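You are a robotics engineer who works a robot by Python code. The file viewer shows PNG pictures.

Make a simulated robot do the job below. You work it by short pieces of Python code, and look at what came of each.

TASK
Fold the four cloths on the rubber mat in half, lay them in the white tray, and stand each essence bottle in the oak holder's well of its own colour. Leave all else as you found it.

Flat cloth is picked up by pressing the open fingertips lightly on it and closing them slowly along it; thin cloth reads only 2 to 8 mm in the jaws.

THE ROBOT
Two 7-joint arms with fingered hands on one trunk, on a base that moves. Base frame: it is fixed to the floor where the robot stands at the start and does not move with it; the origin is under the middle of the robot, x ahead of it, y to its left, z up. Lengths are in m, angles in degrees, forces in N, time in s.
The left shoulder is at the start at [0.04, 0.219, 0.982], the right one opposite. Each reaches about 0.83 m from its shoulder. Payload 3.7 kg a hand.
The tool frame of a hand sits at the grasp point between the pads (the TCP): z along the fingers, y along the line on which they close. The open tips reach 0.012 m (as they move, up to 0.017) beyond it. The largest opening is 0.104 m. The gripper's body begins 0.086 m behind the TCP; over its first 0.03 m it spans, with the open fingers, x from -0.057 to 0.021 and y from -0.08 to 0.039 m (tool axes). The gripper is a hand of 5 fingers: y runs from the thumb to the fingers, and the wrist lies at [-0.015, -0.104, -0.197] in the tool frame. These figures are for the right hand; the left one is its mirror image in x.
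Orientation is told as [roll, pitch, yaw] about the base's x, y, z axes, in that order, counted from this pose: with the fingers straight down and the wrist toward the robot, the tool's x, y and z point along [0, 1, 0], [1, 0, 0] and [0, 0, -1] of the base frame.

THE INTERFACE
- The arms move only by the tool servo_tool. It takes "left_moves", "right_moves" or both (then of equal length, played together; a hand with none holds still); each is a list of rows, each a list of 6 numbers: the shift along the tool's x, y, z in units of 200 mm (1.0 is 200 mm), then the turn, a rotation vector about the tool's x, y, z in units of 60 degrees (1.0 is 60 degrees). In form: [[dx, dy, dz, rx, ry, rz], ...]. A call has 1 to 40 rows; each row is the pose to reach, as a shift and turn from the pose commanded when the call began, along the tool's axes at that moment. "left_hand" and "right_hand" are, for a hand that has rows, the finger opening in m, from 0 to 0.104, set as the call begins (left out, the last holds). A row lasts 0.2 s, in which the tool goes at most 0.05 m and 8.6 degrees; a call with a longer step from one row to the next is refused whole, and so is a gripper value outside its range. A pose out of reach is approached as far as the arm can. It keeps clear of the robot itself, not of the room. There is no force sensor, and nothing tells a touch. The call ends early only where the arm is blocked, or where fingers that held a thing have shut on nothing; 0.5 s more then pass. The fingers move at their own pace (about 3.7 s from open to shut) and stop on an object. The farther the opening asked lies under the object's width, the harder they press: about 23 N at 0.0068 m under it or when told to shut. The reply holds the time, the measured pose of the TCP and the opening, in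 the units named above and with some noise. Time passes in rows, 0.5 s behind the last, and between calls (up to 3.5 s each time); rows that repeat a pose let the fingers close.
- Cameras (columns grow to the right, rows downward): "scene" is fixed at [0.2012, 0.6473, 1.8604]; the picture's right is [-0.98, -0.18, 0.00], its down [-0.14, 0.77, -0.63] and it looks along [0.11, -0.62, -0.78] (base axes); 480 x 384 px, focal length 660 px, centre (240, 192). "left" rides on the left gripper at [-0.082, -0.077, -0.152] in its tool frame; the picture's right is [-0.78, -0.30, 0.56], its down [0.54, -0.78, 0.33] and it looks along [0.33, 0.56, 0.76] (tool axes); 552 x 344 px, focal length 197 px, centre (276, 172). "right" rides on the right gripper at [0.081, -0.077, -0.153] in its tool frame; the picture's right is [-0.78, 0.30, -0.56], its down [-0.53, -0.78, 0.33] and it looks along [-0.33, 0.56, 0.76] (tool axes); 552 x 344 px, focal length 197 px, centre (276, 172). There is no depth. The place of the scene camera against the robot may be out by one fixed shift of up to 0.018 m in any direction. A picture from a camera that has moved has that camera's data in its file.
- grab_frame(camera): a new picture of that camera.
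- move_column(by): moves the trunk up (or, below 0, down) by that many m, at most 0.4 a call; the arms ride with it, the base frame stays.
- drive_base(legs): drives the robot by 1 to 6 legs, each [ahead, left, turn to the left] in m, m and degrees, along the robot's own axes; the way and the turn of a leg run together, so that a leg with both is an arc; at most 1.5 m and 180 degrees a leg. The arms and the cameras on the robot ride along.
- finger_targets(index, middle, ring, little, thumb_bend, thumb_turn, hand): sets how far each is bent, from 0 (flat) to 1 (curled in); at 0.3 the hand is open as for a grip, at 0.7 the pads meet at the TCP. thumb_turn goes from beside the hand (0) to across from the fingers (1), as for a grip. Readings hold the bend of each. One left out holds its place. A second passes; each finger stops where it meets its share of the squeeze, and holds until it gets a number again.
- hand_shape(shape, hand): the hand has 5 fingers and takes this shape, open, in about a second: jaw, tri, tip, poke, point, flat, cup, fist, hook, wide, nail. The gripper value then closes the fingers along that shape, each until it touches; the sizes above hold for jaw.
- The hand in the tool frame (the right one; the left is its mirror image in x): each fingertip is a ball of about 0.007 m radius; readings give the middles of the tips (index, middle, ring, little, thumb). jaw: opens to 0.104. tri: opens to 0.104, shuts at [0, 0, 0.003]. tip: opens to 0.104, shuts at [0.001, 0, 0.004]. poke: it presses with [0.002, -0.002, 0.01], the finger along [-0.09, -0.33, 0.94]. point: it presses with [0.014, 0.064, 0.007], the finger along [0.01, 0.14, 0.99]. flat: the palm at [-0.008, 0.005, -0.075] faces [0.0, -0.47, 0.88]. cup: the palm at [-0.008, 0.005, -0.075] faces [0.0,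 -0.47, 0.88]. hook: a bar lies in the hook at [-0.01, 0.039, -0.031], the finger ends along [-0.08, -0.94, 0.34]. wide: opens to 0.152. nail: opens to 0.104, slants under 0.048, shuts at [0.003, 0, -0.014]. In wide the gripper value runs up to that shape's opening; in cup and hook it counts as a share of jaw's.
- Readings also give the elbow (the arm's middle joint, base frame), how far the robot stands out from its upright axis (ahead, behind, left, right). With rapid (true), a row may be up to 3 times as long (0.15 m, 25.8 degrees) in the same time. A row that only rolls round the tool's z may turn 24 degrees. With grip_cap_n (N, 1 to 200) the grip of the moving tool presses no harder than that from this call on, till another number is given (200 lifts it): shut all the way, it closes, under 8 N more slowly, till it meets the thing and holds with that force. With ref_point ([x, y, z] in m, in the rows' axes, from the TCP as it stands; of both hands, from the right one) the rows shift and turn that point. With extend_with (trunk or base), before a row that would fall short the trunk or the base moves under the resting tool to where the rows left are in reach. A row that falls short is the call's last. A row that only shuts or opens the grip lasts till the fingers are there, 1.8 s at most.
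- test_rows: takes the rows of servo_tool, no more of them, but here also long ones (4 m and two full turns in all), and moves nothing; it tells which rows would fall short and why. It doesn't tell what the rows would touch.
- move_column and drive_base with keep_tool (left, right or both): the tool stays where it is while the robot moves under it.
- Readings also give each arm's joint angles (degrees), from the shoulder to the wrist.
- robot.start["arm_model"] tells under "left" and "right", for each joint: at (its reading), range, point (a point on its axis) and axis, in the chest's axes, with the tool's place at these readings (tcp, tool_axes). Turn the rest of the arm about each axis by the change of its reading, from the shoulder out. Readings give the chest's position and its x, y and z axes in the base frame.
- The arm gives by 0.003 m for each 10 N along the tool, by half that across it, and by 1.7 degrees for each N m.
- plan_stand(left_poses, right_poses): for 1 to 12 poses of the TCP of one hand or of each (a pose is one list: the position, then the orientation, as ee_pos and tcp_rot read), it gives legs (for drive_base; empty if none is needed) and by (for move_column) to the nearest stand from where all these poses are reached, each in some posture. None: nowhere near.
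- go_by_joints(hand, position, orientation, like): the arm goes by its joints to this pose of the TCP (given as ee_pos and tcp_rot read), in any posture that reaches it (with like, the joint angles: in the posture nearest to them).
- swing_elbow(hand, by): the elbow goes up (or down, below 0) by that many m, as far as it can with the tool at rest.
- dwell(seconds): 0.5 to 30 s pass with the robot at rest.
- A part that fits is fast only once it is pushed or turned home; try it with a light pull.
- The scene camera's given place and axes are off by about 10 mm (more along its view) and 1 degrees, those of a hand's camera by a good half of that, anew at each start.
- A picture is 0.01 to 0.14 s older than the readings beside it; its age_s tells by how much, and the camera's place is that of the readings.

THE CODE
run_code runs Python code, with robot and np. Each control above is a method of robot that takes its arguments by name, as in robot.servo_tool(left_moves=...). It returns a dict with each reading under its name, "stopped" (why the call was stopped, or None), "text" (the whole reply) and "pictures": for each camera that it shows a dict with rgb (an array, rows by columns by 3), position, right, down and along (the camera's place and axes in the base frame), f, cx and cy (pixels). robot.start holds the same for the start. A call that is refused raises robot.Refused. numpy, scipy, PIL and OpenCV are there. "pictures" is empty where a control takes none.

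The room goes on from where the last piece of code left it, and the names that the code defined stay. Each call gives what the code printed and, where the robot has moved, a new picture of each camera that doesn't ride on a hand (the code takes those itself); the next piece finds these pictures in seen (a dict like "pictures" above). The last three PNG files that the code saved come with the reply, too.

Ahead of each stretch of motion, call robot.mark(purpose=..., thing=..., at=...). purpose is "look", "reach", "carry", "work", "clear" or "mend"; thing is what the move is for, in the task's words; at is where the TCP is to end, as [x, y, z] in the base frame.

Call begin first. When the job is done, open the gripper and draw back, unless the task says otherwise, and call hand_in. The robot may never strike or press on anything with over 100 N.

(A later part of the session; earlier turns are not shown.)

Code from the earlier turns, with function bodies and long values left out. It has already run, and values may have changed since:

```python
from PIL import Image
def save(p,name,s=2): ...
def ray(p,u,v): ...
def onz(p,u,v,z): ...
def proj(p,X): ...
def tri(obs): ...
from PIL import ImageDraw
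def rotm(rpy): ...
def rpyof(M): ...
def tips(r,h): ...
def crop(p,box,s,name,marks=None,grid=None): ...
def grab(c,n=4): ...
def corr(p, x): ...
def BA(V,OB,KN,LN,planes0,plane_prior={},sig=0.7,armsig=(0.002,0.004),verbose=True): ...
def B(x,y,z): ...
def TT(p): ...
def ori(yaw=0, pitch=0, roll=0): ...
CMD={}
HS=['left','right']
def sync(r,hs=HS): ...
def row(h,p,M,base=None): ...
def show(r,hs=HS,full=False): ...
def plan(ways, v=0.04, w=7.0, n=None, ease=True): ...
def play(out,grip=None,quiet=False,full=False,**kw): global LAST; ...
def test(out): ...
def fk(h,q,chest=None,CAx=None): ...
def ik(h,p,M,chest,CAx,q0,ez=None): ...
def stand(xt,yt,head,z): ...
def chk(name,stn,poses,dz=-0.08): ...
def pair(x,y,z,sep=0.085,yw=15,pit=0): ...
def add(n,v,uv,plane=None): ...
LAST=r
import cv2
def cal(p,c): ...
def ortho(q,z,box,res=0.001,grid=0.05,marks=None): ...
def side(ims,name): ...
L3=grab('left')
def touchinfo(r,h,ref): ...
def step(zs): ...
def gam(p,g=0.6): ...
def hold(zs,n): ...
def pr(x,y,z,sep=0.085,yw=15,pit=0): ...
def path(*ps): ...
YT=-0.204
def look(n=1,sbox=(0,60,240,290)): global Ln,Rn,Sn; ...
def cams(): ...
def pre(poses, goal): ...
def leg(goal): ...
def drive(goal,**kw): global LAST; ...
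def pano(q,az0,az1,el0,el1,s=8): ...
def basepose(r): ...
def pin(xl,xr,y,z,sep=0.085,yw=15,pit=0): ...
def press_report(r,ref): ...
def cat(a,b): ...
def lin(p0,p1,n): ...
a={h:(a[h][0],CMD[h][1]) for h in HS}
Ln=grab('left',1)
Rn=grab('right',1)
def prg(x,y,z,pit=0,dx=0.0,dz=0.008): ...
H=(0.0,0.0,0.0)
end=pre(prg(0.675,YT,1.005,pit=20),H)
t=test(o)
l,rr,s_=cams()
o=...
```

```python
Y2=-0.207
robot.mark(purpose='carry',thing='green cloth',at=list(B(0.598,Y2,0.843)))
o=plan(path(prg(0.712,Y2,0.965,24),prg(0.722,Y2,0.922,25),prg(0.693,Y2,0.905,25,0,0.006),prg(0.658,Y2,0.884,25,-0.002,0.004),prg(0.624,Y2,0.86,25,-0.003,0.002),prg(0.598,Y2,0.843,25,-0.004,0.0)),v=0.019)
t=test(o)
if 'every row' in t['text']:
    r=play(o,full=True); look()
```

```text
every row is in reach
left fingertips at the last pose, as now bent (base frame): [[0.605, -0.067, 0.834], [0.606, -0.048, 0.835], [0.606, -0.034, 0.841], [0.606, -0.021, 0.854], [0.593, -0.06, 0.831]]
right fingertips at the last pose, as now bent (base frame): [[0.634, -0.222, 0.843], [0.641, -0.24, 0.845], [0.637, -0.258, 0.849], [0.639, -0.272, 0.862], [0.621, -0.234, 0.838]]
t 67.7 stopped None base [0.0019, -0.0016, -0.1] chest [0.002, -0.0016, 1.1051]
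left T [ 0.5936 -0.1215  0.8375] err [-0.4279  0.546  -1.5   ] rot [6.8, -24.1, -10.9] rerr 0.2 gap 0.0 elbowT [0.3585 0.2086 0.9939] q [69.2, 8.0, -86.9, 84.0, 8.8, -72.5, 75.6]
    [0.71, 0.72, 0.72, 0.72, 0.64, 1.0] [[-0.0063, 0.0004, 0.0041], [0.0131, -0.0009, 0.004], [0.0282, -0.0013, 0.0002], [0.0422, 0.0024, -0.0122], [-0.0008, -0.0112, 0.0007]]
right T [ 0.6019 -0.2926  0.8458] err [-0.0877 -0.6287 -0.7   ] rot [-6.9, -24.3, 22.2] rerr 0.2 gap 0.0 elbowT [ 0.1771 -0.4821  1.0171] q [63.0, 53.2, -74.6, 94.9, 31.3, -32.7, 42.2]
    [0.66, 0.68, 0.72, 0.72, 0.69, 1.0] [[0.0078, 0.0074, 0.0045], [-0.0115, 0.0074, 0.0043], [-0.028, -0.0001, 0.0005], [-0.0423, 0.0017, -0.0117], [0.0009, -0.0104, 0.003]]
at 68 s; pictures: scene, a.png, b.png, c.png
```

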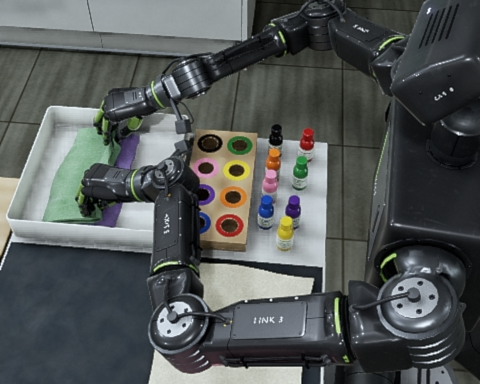

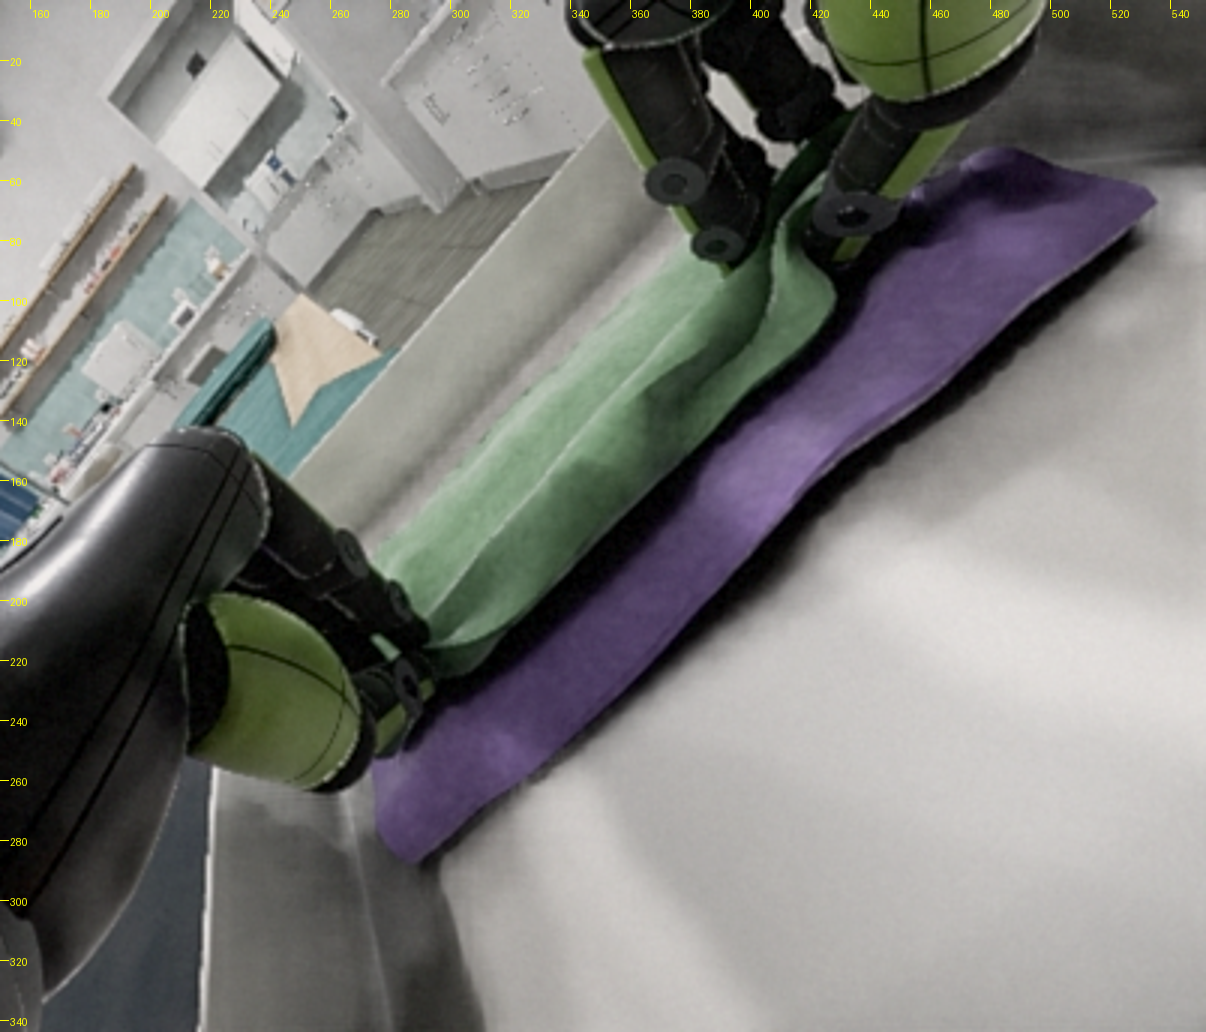

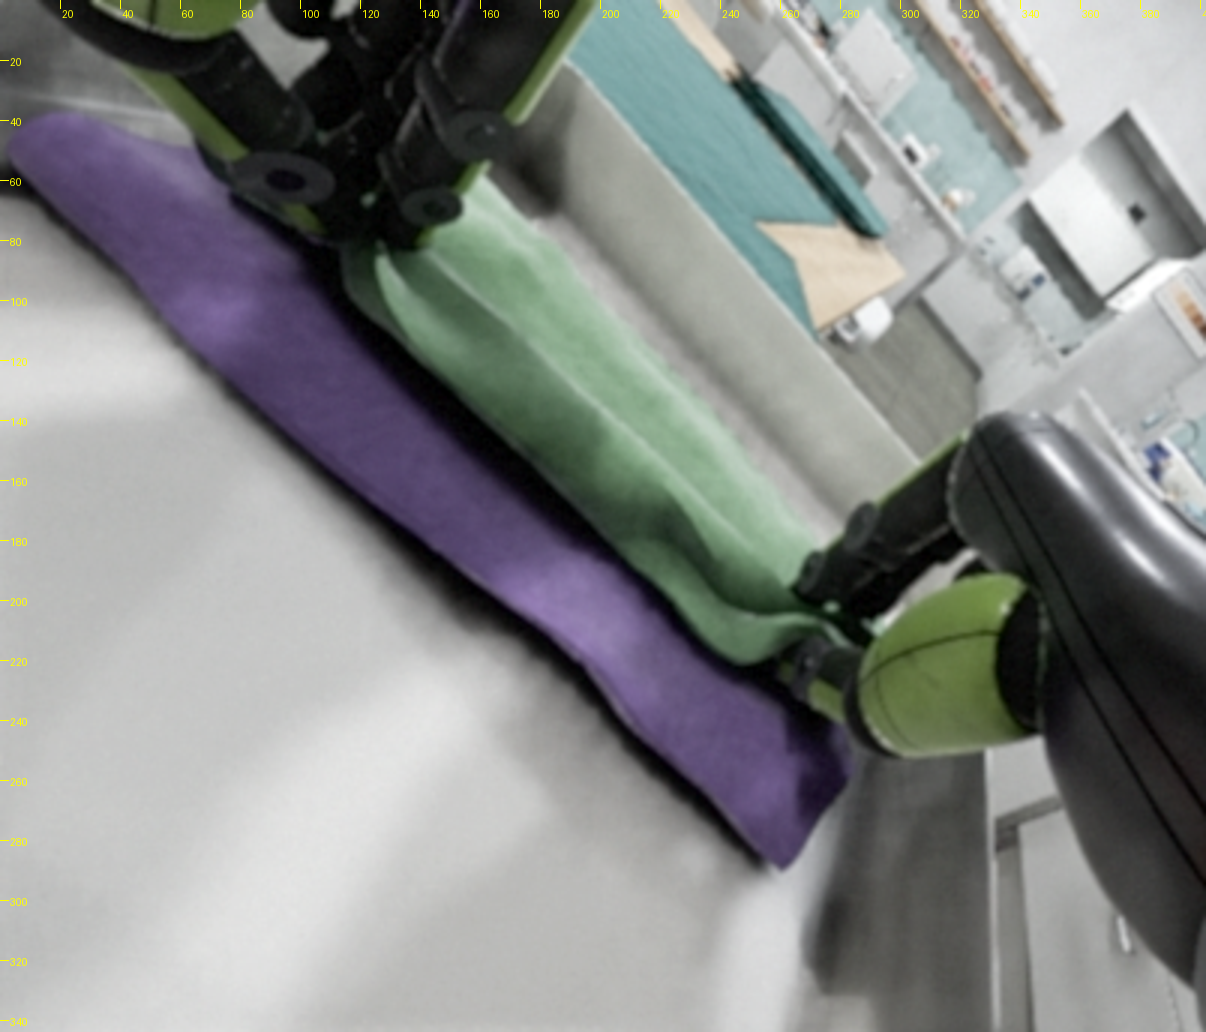

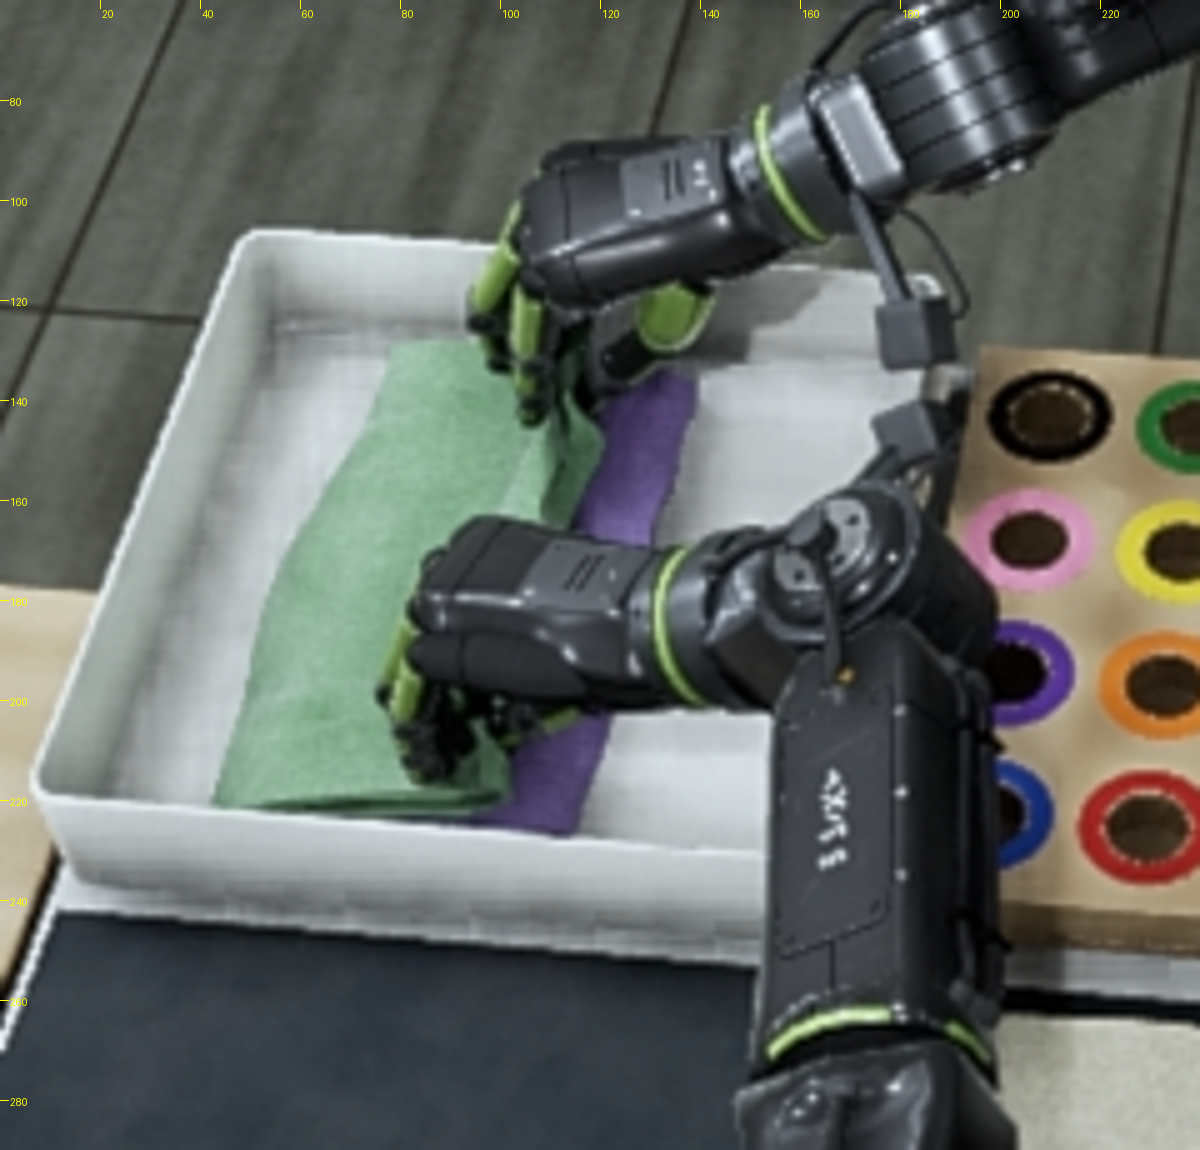

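```python
robot.mark(purpose='clear',thing='green cloth',at=list(B(0.57,Y2,0.95)))
o=plan(path(prg(0.589,Y2,0.85,25,-0.003,0)),n=4,ease=False)
r=play(o,{'left':0.04,'right':0.04},quiet=True)
print(r['left_finger_gap'],r['right_finger_gap'])
o=plan(path(pr(0.578,Y2,0.895,pit=20),pr(0.565,Y2+0.04,0.955,pit=8)),v=0.03)
r=play(o,{'left':0.06,'right':0.06},full=True)
look(2)
l,rr,s_=cams(); tbox=(0.43,0.77,-0.37,-0.04)
side([ortho(l,0.818,tbox,0.0007,0.02),ortho(rr,0.818,tbox,0.0007,0.02),ortho(s_,0.818,tbox,0.0007,0.02)],'c.png')
```

```text
0.041 0.04
t 71.1 stopped None base [0.0019, -0.0016, -0.1] chest [0.0025, -0.0011, 1.104]
left T [ 0.5649 -0.0813  0.9501] err [-0.0824  0.6905 -0.9   ] rot [2.1, -8.0, -9.4] rerr 0.3 gap 0.0587 elbowT [0.3747 0.2389 1.06  ] q [80.7, 13.7, -72.8, 91.6, 39.7, -86.1, 61.3]
    [0.47, 0.47, 0.47, 0.47, 0.49, 1.0] [[-0.0058, 0.0366, 0.0041], [0.0107, 0.0369, 0.0034], [0.0278, 0.0372, 0.0001], [0.0429, 0.0401, -0.0118], [-0.0001, -0.0385, 0.0035]]
right T [ 0.5652 -0.2529  0.957 ] err [ 0.1781 -0.8837 -1.5   ] rot [-2.0, -7.9, 20.7] rerr 0.2 gap 0.0605 elbowT [ 0.2122 -0.4724  1.0887] q [84.6, 49.8, -75.9, 98.6, 64.4, -61.5, 30.8]
    [0.47, 0.47, 0.47, 0.47, 0.46, 1.0] [[0.0066, 0.0369, 0.0039], [-0.012, 0.0374, 0.0041], [-0.027, 0.0384, 0.0003], [-0.0431, 0.0401, -0.0121], [-0.0002, -0.0378, 0.0027]]
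at 71 s; pictures: scene, a.png, b.png, c.png
```

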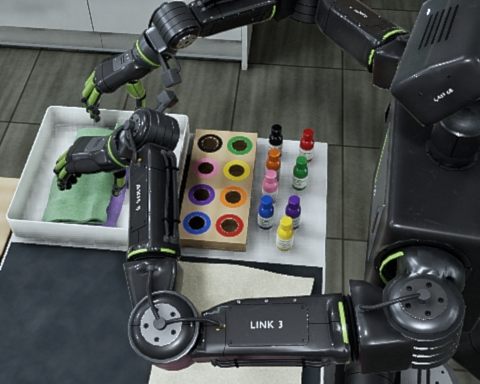

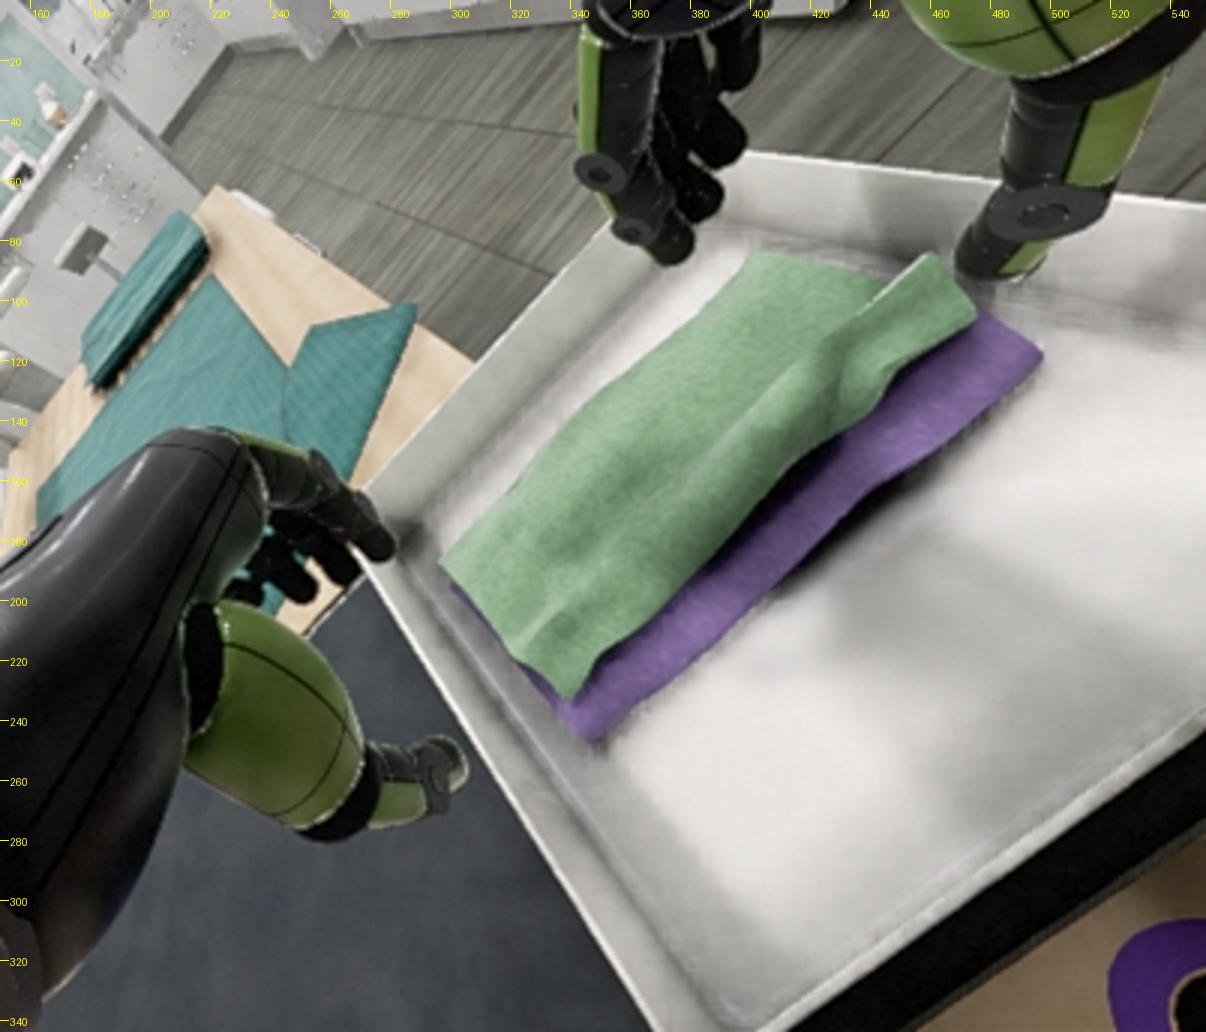

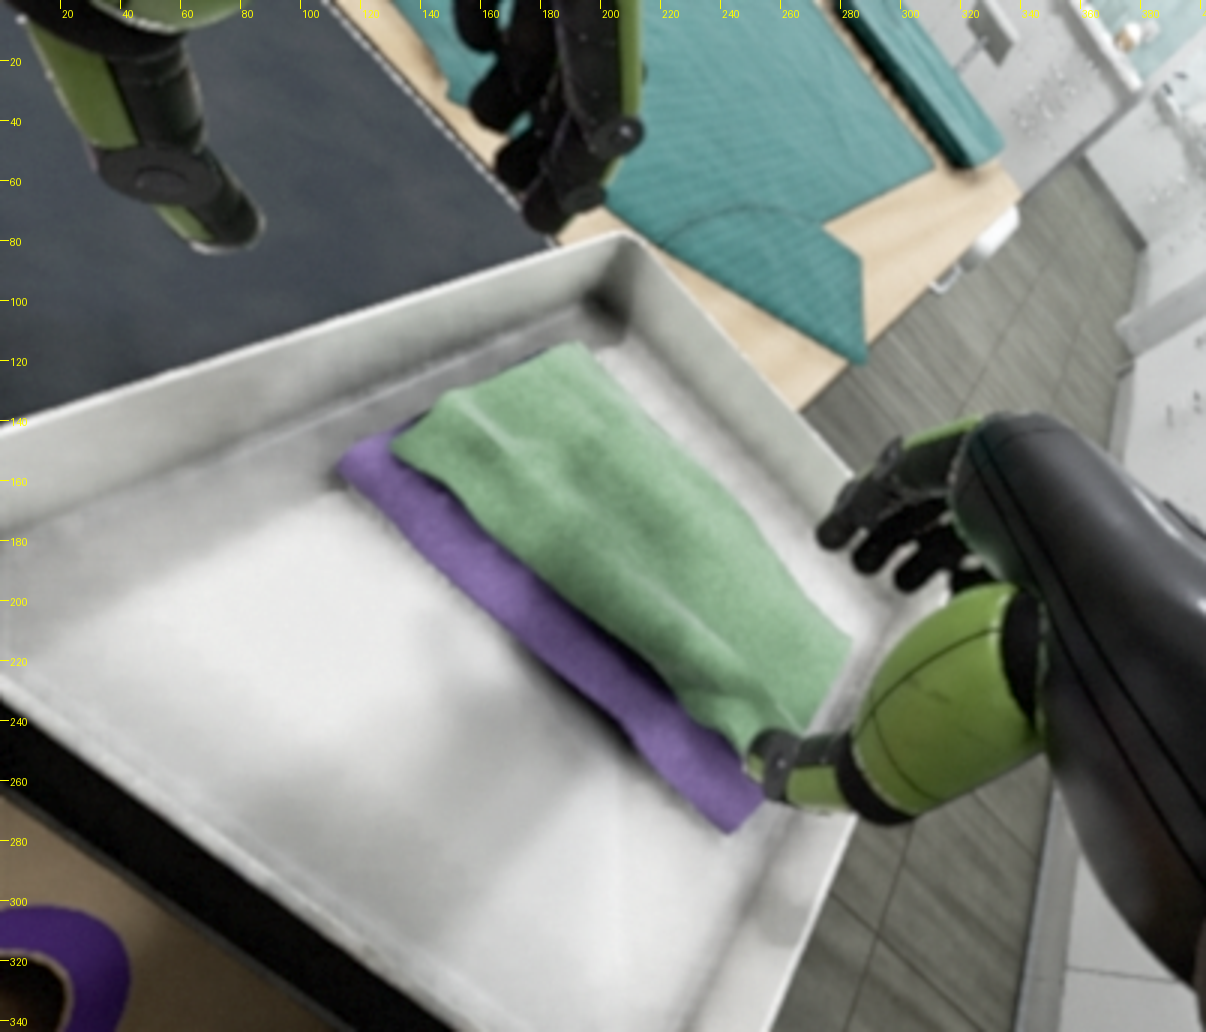

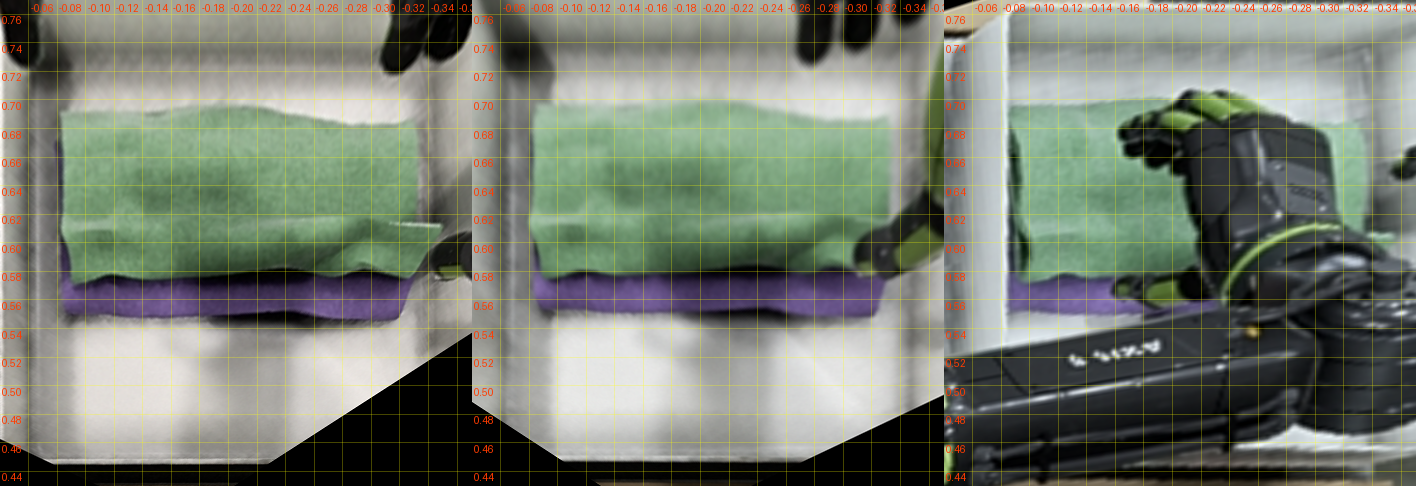

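```python
def toolplane(q,p,M,xt=0.0,box=(-0.11,0.09,-0.12,0.03),res=0.0003):
    ys=np.arange(box[0],box[1],res); zs=np.arange(box[2],box[3],res)
    G=np.stack(np.broadcast_arrays(xt,ys[None,:],zs[:,None]),-1)@M.T+p
    uv=proj(q,G); im=Image.fromarray(cv2.remap(gam(q)['rgb'],(uv[...,0]-0.5).astype(np.float32),(uv[...,1]-0.5).astype(np.float32),cv2.INTER_CUBIC)); d=ImageDraw.Draw(im,'RGBA')
    for y in np.arange(-0.1,0.09,0.02): d.line([((y-box[0])/res,0),((y-box[0])/res,im.height)],fill=(255,255,0,90)); d.text(((y-box[0])/res,2),'%.2f'%y,fill=(255,0,0))
    for z in np.arange(-0.1,0.03,0.02): d.line([(0,(z-box[2])/res),(im.width,(z-box[2])/res)],fill=(255,255,0,90)); d.text((2,(z-box[2])/res),'%.2f'%z,fill=(255,0,0))
    return im
side([toolplane(l,np.array(LAST['right_ee_pos']),rotm(LAST['right_tcp_rot'])),toolplane(cal(L3,'left'),B(0.5999,0.0153,0.8279),rotm([0.2,0.1,20.6]))],'a.png')
crop(Sn,(30,100,170,240),7,'b.png',None,20)
p,e=tri([(l,459,85),(s_,122,129)]); print(TT(p),e)
for zc in (1.10,):
    s1=(-0.09,0.14,5.7,zc); chk('pink',s1,pair(0.305,0.385,0.815),-0.06); chk('pink up',s1,pair(0.33,0.385,0.99),-0.02)
    s2=(-0.09,0,0,zc); chk('beige',s2,pair(0.305,0.10,0.815),-0.06); chk('beige up',s2,pair(0.36,0.10,0.99),-0.02)
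    chk('tray0',s2,pair(0.64,-0.205,0.95,pit=20),-0.04); chk('tray1',s2,pair(0.51,-0.205,0.838,pit=10),-0.08)
```

```text
[ 0.584  -0.3133  0.855 ] [0.0073, 0.0073]
pink (-0.09, 0.14, 5.7, 1.1) left err 0.000 q [ -5.  80.  -9. 126.  57. -52.  29.] elb [-0.036  0.672  1.04 ]
pink (-0.09, 0.14, 5.7, 1.1) right err 0.000 q [ 79.  -5. -97.  97.  41. -85.  92.] elb [ 0.257 -0.03   1.04 ]
pink up (-0.09, 0.14, 5.7, 1.1) left err 0.000 q [ 58.  81. -37. 122.  82. -77.  24.] elb [0.011 0.671 1.08 ]
pink up (-0.09, 0.14, 5.7, 1.1) right err 0.000 q [  85.   -8.  -69.   93.   48. -104.   72.] elb [ 0.259 -0.013  1.08 ]
beige (-0.09, 0, 0, 1.1) left err 0.000 q [ 57.  72. -77. 139.  37. -68.  65.] elb [0.102 0.499 1.04 ]
beige (-0.09, 0, 0, 1.1) right err 0.000 q [ 79.  16. -97. 117.  39. -81.  86.] elb [ 0.223 -0.318  1.04 ]
beige up (-0.09, 0, 0, 1.1) left err 0.000 q [ 79.  64. -57. 128.  70. -88.  50.] elb [0.152 0.476 1.08 ]
beige up (-0.09, 0, 0, 1.1) right err 0.000 q [ 85.  12. -68. 106.  55. -97.  64.] elb [ 0.234 -0.298  1.08 ]
tray0 (-0.09, 0, 0, 1.1) left err 0.000 q [ 81.  -8. -62.  38.  24. -56.  39.] elb [0.272 0.123 1.06 ]
tray0 (-0.09, 0, 0, 1.1) right err 0.000 q [ 80.  29. -66.  52.  67. -43.  -1.] elb [ 0.196 -0.385  1.06 ]
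tray1 (-0.09, 0, 0, 1.1) left err 0.000 q [ 75.   6. -84.  74.  32. -69.  65.] elb [0.277 0.196 1.02 ]
tray1 (-0.09, 0, 0, 1.1) right err 0.000 q [ 67.  48. -72.  86.  57. -46.  21.] elb [ 0.117 -0.462  1.02 ]
at 71 s; pictures: a.png, b.png
```

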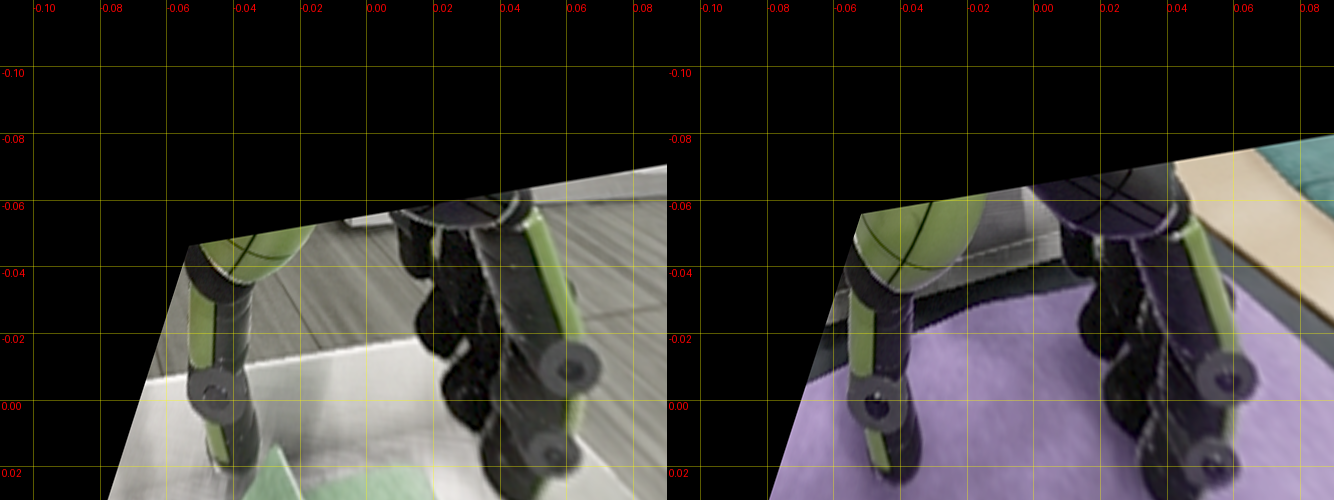

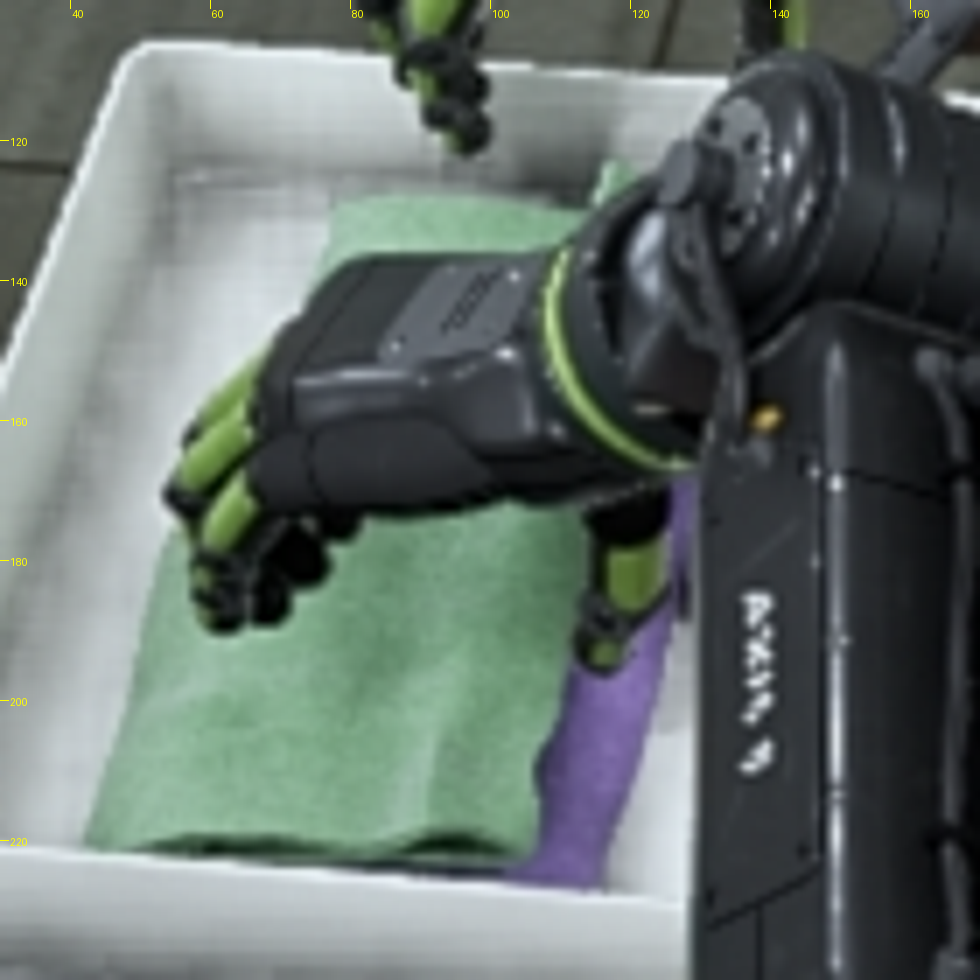

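```python
p,e=tri([(l,459,85),(s_,117.5,123.5)]); print('crest',TT(p),e)
for n,o in {'g_fl':[(l,297,187),(rr,194,114)],'g_fr':[(l,400,84),(rr,283.5,213),(s_,77.5,129)],'g_nl':[(l,339.5,233),(rr,130,149)],'p_nr':[(l,497.5,118),(rr,243,278)],'p_nl':[(l,347,247),(rr,112,154)]}.items():
    p,e=tri(o); print(n,TT(p),e)
Lz=grab('left',6); crop(gam(Lz,0.9),(390,60,510,170),10,'a.png',None,20)
```

```text
crest [ 0.5943 -0.3265  0.8474] [0.0002, 0.0002]
g_fl [ 0.7074 -0.081   0.8025] [0.0032, 0.0032]
g_fr [ 0.685  -0.3277  0.8203] [0.0004, 0.0003, 0.0001]
g_nl [ 0.5718 -0.0926  0.8229] [0.0015, 0.0015]
p_nr [ 0.5532 -0.3272  0.805 ] [0.0008, 0.0008]
p_nl [ 0.5513 -0.0887  0.8242] [0.0021, 0.0021]
at 71 s; pictures: a.png
```

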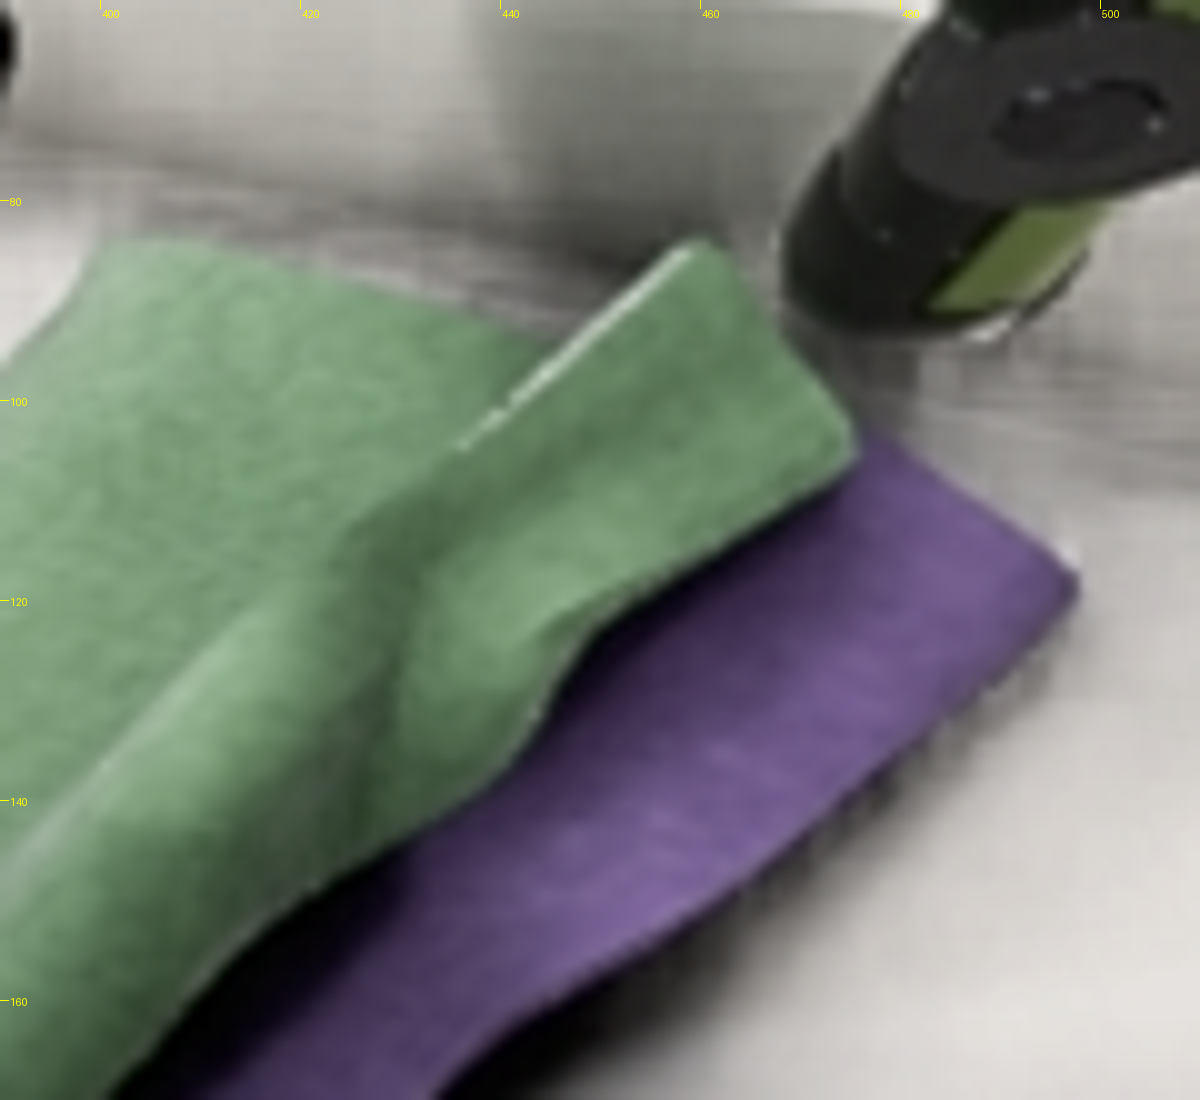

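```python
robot.mark(purpose='work',thing='green cloth',at=list(B(0.551,-0.292,0.843)))
Mr=ori(15,0)
o=plan({'right':[(B(0.58,-0.29,0.895),Mr),(B(0.579,-0.292,0.858),Mr)]},v=0.03)
o=cat(o,lin({'right':(B(0.579,-0.292,0.858),Mr)},{'right':(B(0.551,-0.292,0.843),Mr)},4))
r=play(o,full=True)
Lz=grab('left',2); crop(gam(Lz,0.9),(350,60,552,230),6,'a.png',None,20)
robot.mark(purpose='clear',thing='green cloth',at=list(B(0.54,-0.25,0.95)))
r=play(plan({'right':[(B(0.548,-0.29,0.88),Mr),pr(0.54,Y2+0.04,0.955,pit=3)['right']]},v=0.035),{'right':0.055})
Lz=grab('left',2); crop(gam(Lz,0.9),(280,50,520,260),5,'b.png',None,20)
Sn=grab('scene',2);crop(Sn,(30,100,170,240),7,'c.png',None,20)
```

```text
t 73.6 stopped None base [0.0019, -0.0016, -0.1] chest [0.0024, -0.0013, 1.1037]
right T [ 0.5521 -0.293   0.8415] err [ 1.1307 -0.9861 -1.5   ] rot [0.0, -0.2, 20.7] rerr 0.2 gap 0.0605 elbowT [ 0.1974 -0.4778  1.051 ] q [74.4, 51.8, -79.4, 91.9, 66.4, -53.6, 23.3]
    [0.47, 0.47, 0.47, 0.47, 0.46, 1.0] [[0.0066, 0.0369, 0.0039], [-0.012, 0.0374, 0.0041], [-0.027, 0.0384, 0.0003], [-0.0431, 0.0401, -0.0121], [-0.0002, -0.0378, 0.0027]]
t 75.2 stopped None base [0.0019, -0.0016, -0.1] chest [0.0021, -0.0009, 1.1032]
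right T [ 0.5403 -0.253   0.9569] err [ 0.342  -1.0177 -1.6   ] rot [-0.7, -3.1, 20.6] rerr 0.2 gap 0.0544 elbowT [ 0.2078 -0.476   1.0931] q [85.9, 50.8, -75.8, 100.5, 69.0, -66.4, 30.7]
at 75 s; pictures: scene, a.png, b.png, c.png
```

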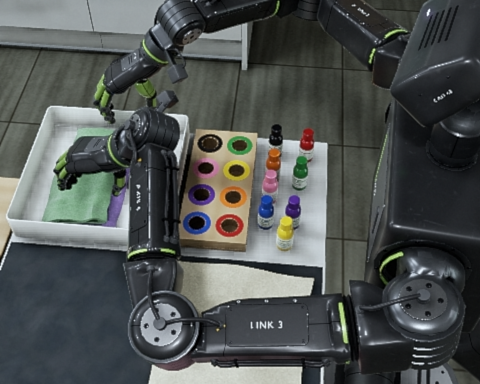

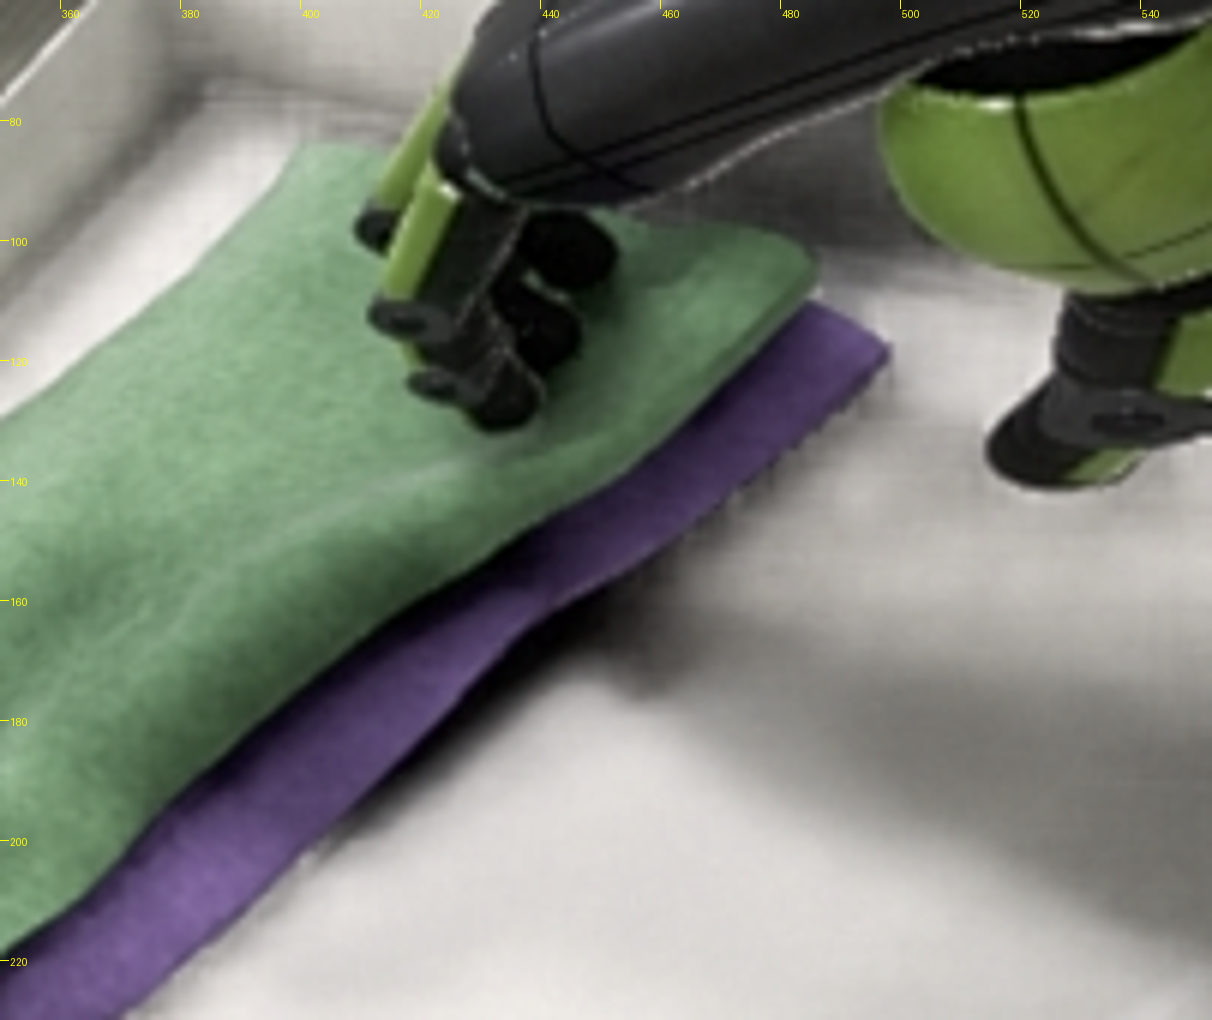

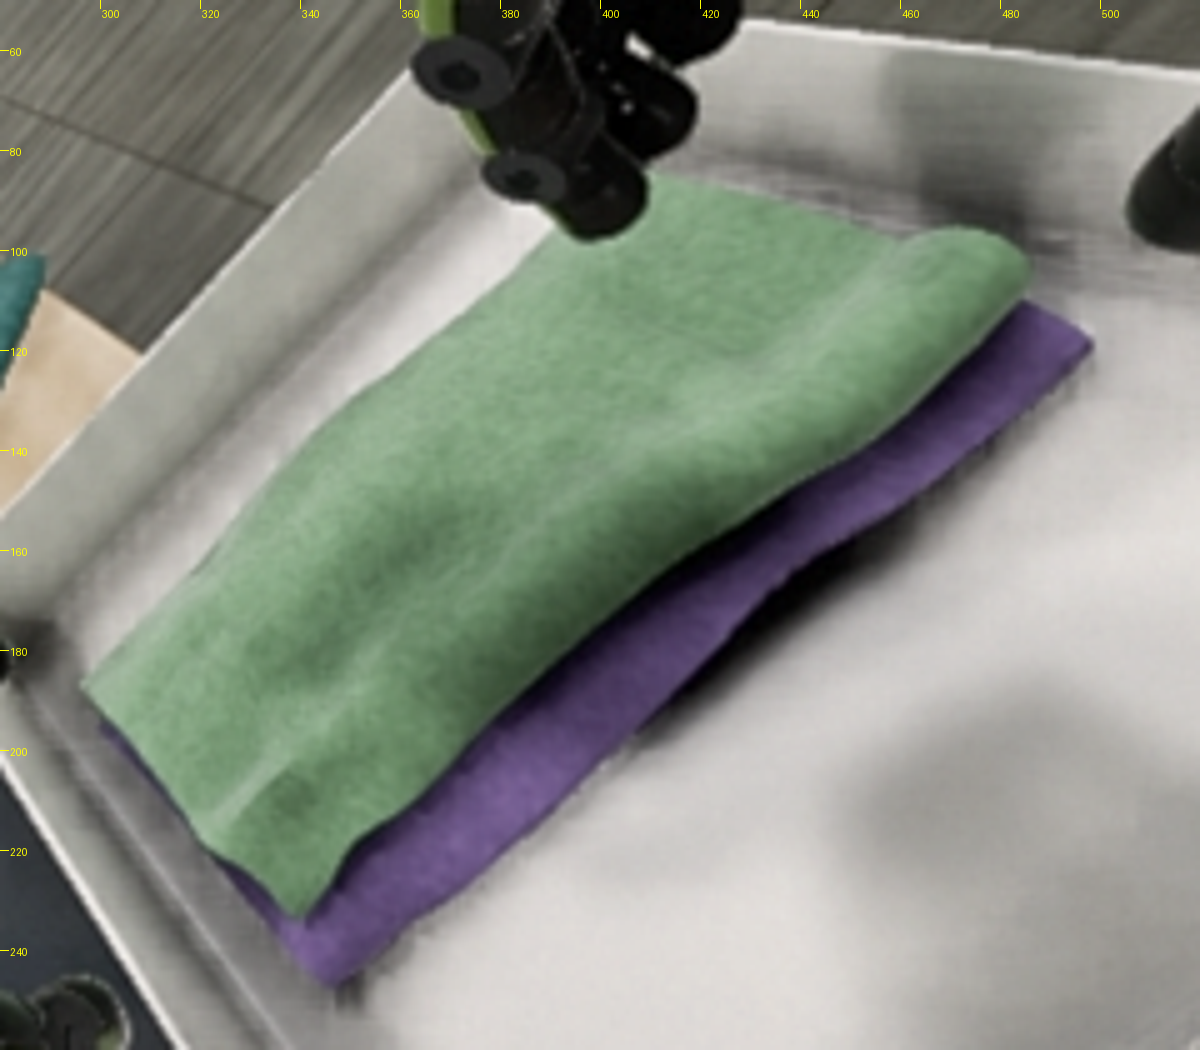

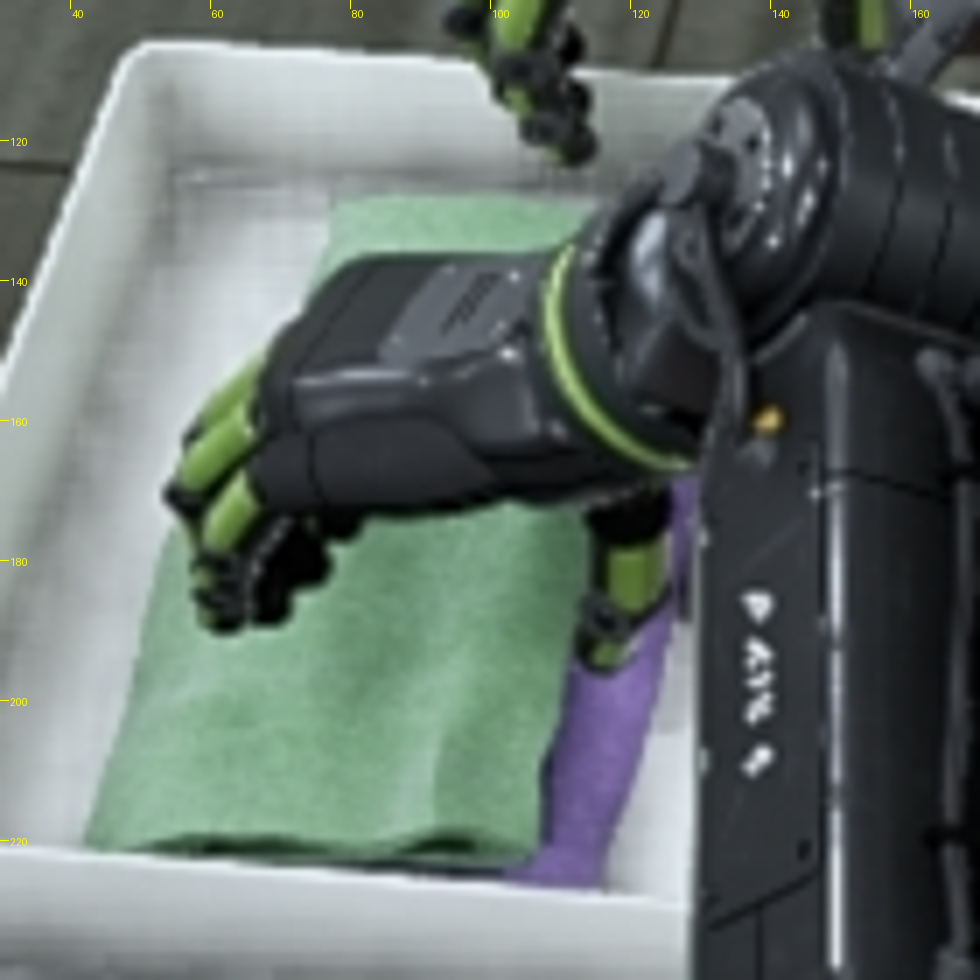

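```python
CMD['left']=(CMD['left'][0]+B(0,0.0005,-0.001),CMD['left'][1]); CMD['right']=(CMD['right'][0]+B(0,-0.001,-0.0012),CMD['right'][1])
G2=(-0.09,0.14,5.7)
robot.mark(purpose='reach',thing='pink cloth',at=list(B(0.305,0.385,0.816)))
end=pre(pr(0.305,0.385,0.965),G2)
o=plan(path(end),v=0.04); t=test(o)
if 'every row' in t['text']:
    r=play(o,{'left':0.055,'right':0.055}); print(r['stands out'])
    S7=grab('scene',6); L7=grab('left',2); R7=grab('right',2)
    r=drive(G2); print(r['stands out'])
    L8=grab('left',2);R8=grab('right',2); S8=grab('scene',6)
    box=(0.12,0.50,0.18,0.60)
    side([ortho(cal(L8,'left'),0.806,box,0.0007,0.02),ortho(cal(R8,'right'),0.808,box,0.0007,0.02)],'a.png')
    crop(L8,(0,0,552,344),2,'b.png',None,20);crop(S8,(0,0,480,384),3,'c.png',None,20)
```

```text
every row is in reach
left fingertips at the last pose, as now bent (base frame): [[0.428, 0.313, 0.956], [0.432, 0.329, 0.956], [0.437, 0.346, 0.96], [0.443, 0.36, 0.972], [0.357, 0.338, 0.957]]
right fingertips at the last pose, as now bent (base frame): [[0.426, 0.173, 0.964], [0.431, 0.157, 0.964], [0.435, 0.142, 0.968], [0.441, 0.127, 0.98], [0.361, 0.15, 0.965]]
t 78.1 stopped None base [0.0019, -0.0016, -0.1] chest [0.0005, 0.0032, 1.1023]
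left T [0.4247 0.2897 0.9603] err [-0.6608  2.0426 -0.7   ] rot [0.1, -0.2, -14.9] rerr 0.3 gap 0.0544 elbowT [0.1117 0.5274 1.107 ] q [67.6, 90.1, -55.3, 128.7, 81.7, -65.9, 26.6]
right T [0.4085 0.1211 0.9674] err [ 0.3928  2.6407 -1.1   ] rot [0.0, -0.2, 14.9] rerr 0.2 gap 0.0544 elbowT [ 0.3302 -0.2058  1.155 ] q [99.3, -5.0, -86.2, 99.0, 62.2, -90.7, 88.7]
[0.47, 0.38, 0.6, 0.28]
leg [-0.095  0.132  5.797] base T [-0.0912  0.139   0.    ]
t 80.1 stopped None base [-0.1039, 0.1267, 5.8] chest [-0.1016, 0.1295, 1.1026]
left T [0.3044 0.4667 0.9597] err [-0.9557  1.7529 -1.3   ] rot [0.0, -0.2, -9.1] rerr 0.3 gap 0.0544 elbowT [-0.0293  0.6723  1.107 ] q [67.6, 90.0, -55.3, 128.7, 81.7, -65.9, 26.6]
right T [0.3057 0.2973 0.9675] err [ 0.3975  2.3779 -1.    ] rot [-0.2, -0.2, 20.7] rerr 0.3 gap 0.0544 elbowT [ 0.2609 -0.0351  1.1551] q [99.2, -5.0, -86.2, 98.9, 62.3, -90.9, 88.6]
[0.47, 0.38, 0.61, 0.28]
at 80 s; pictures: scene, a.png, b.png, c.png
```

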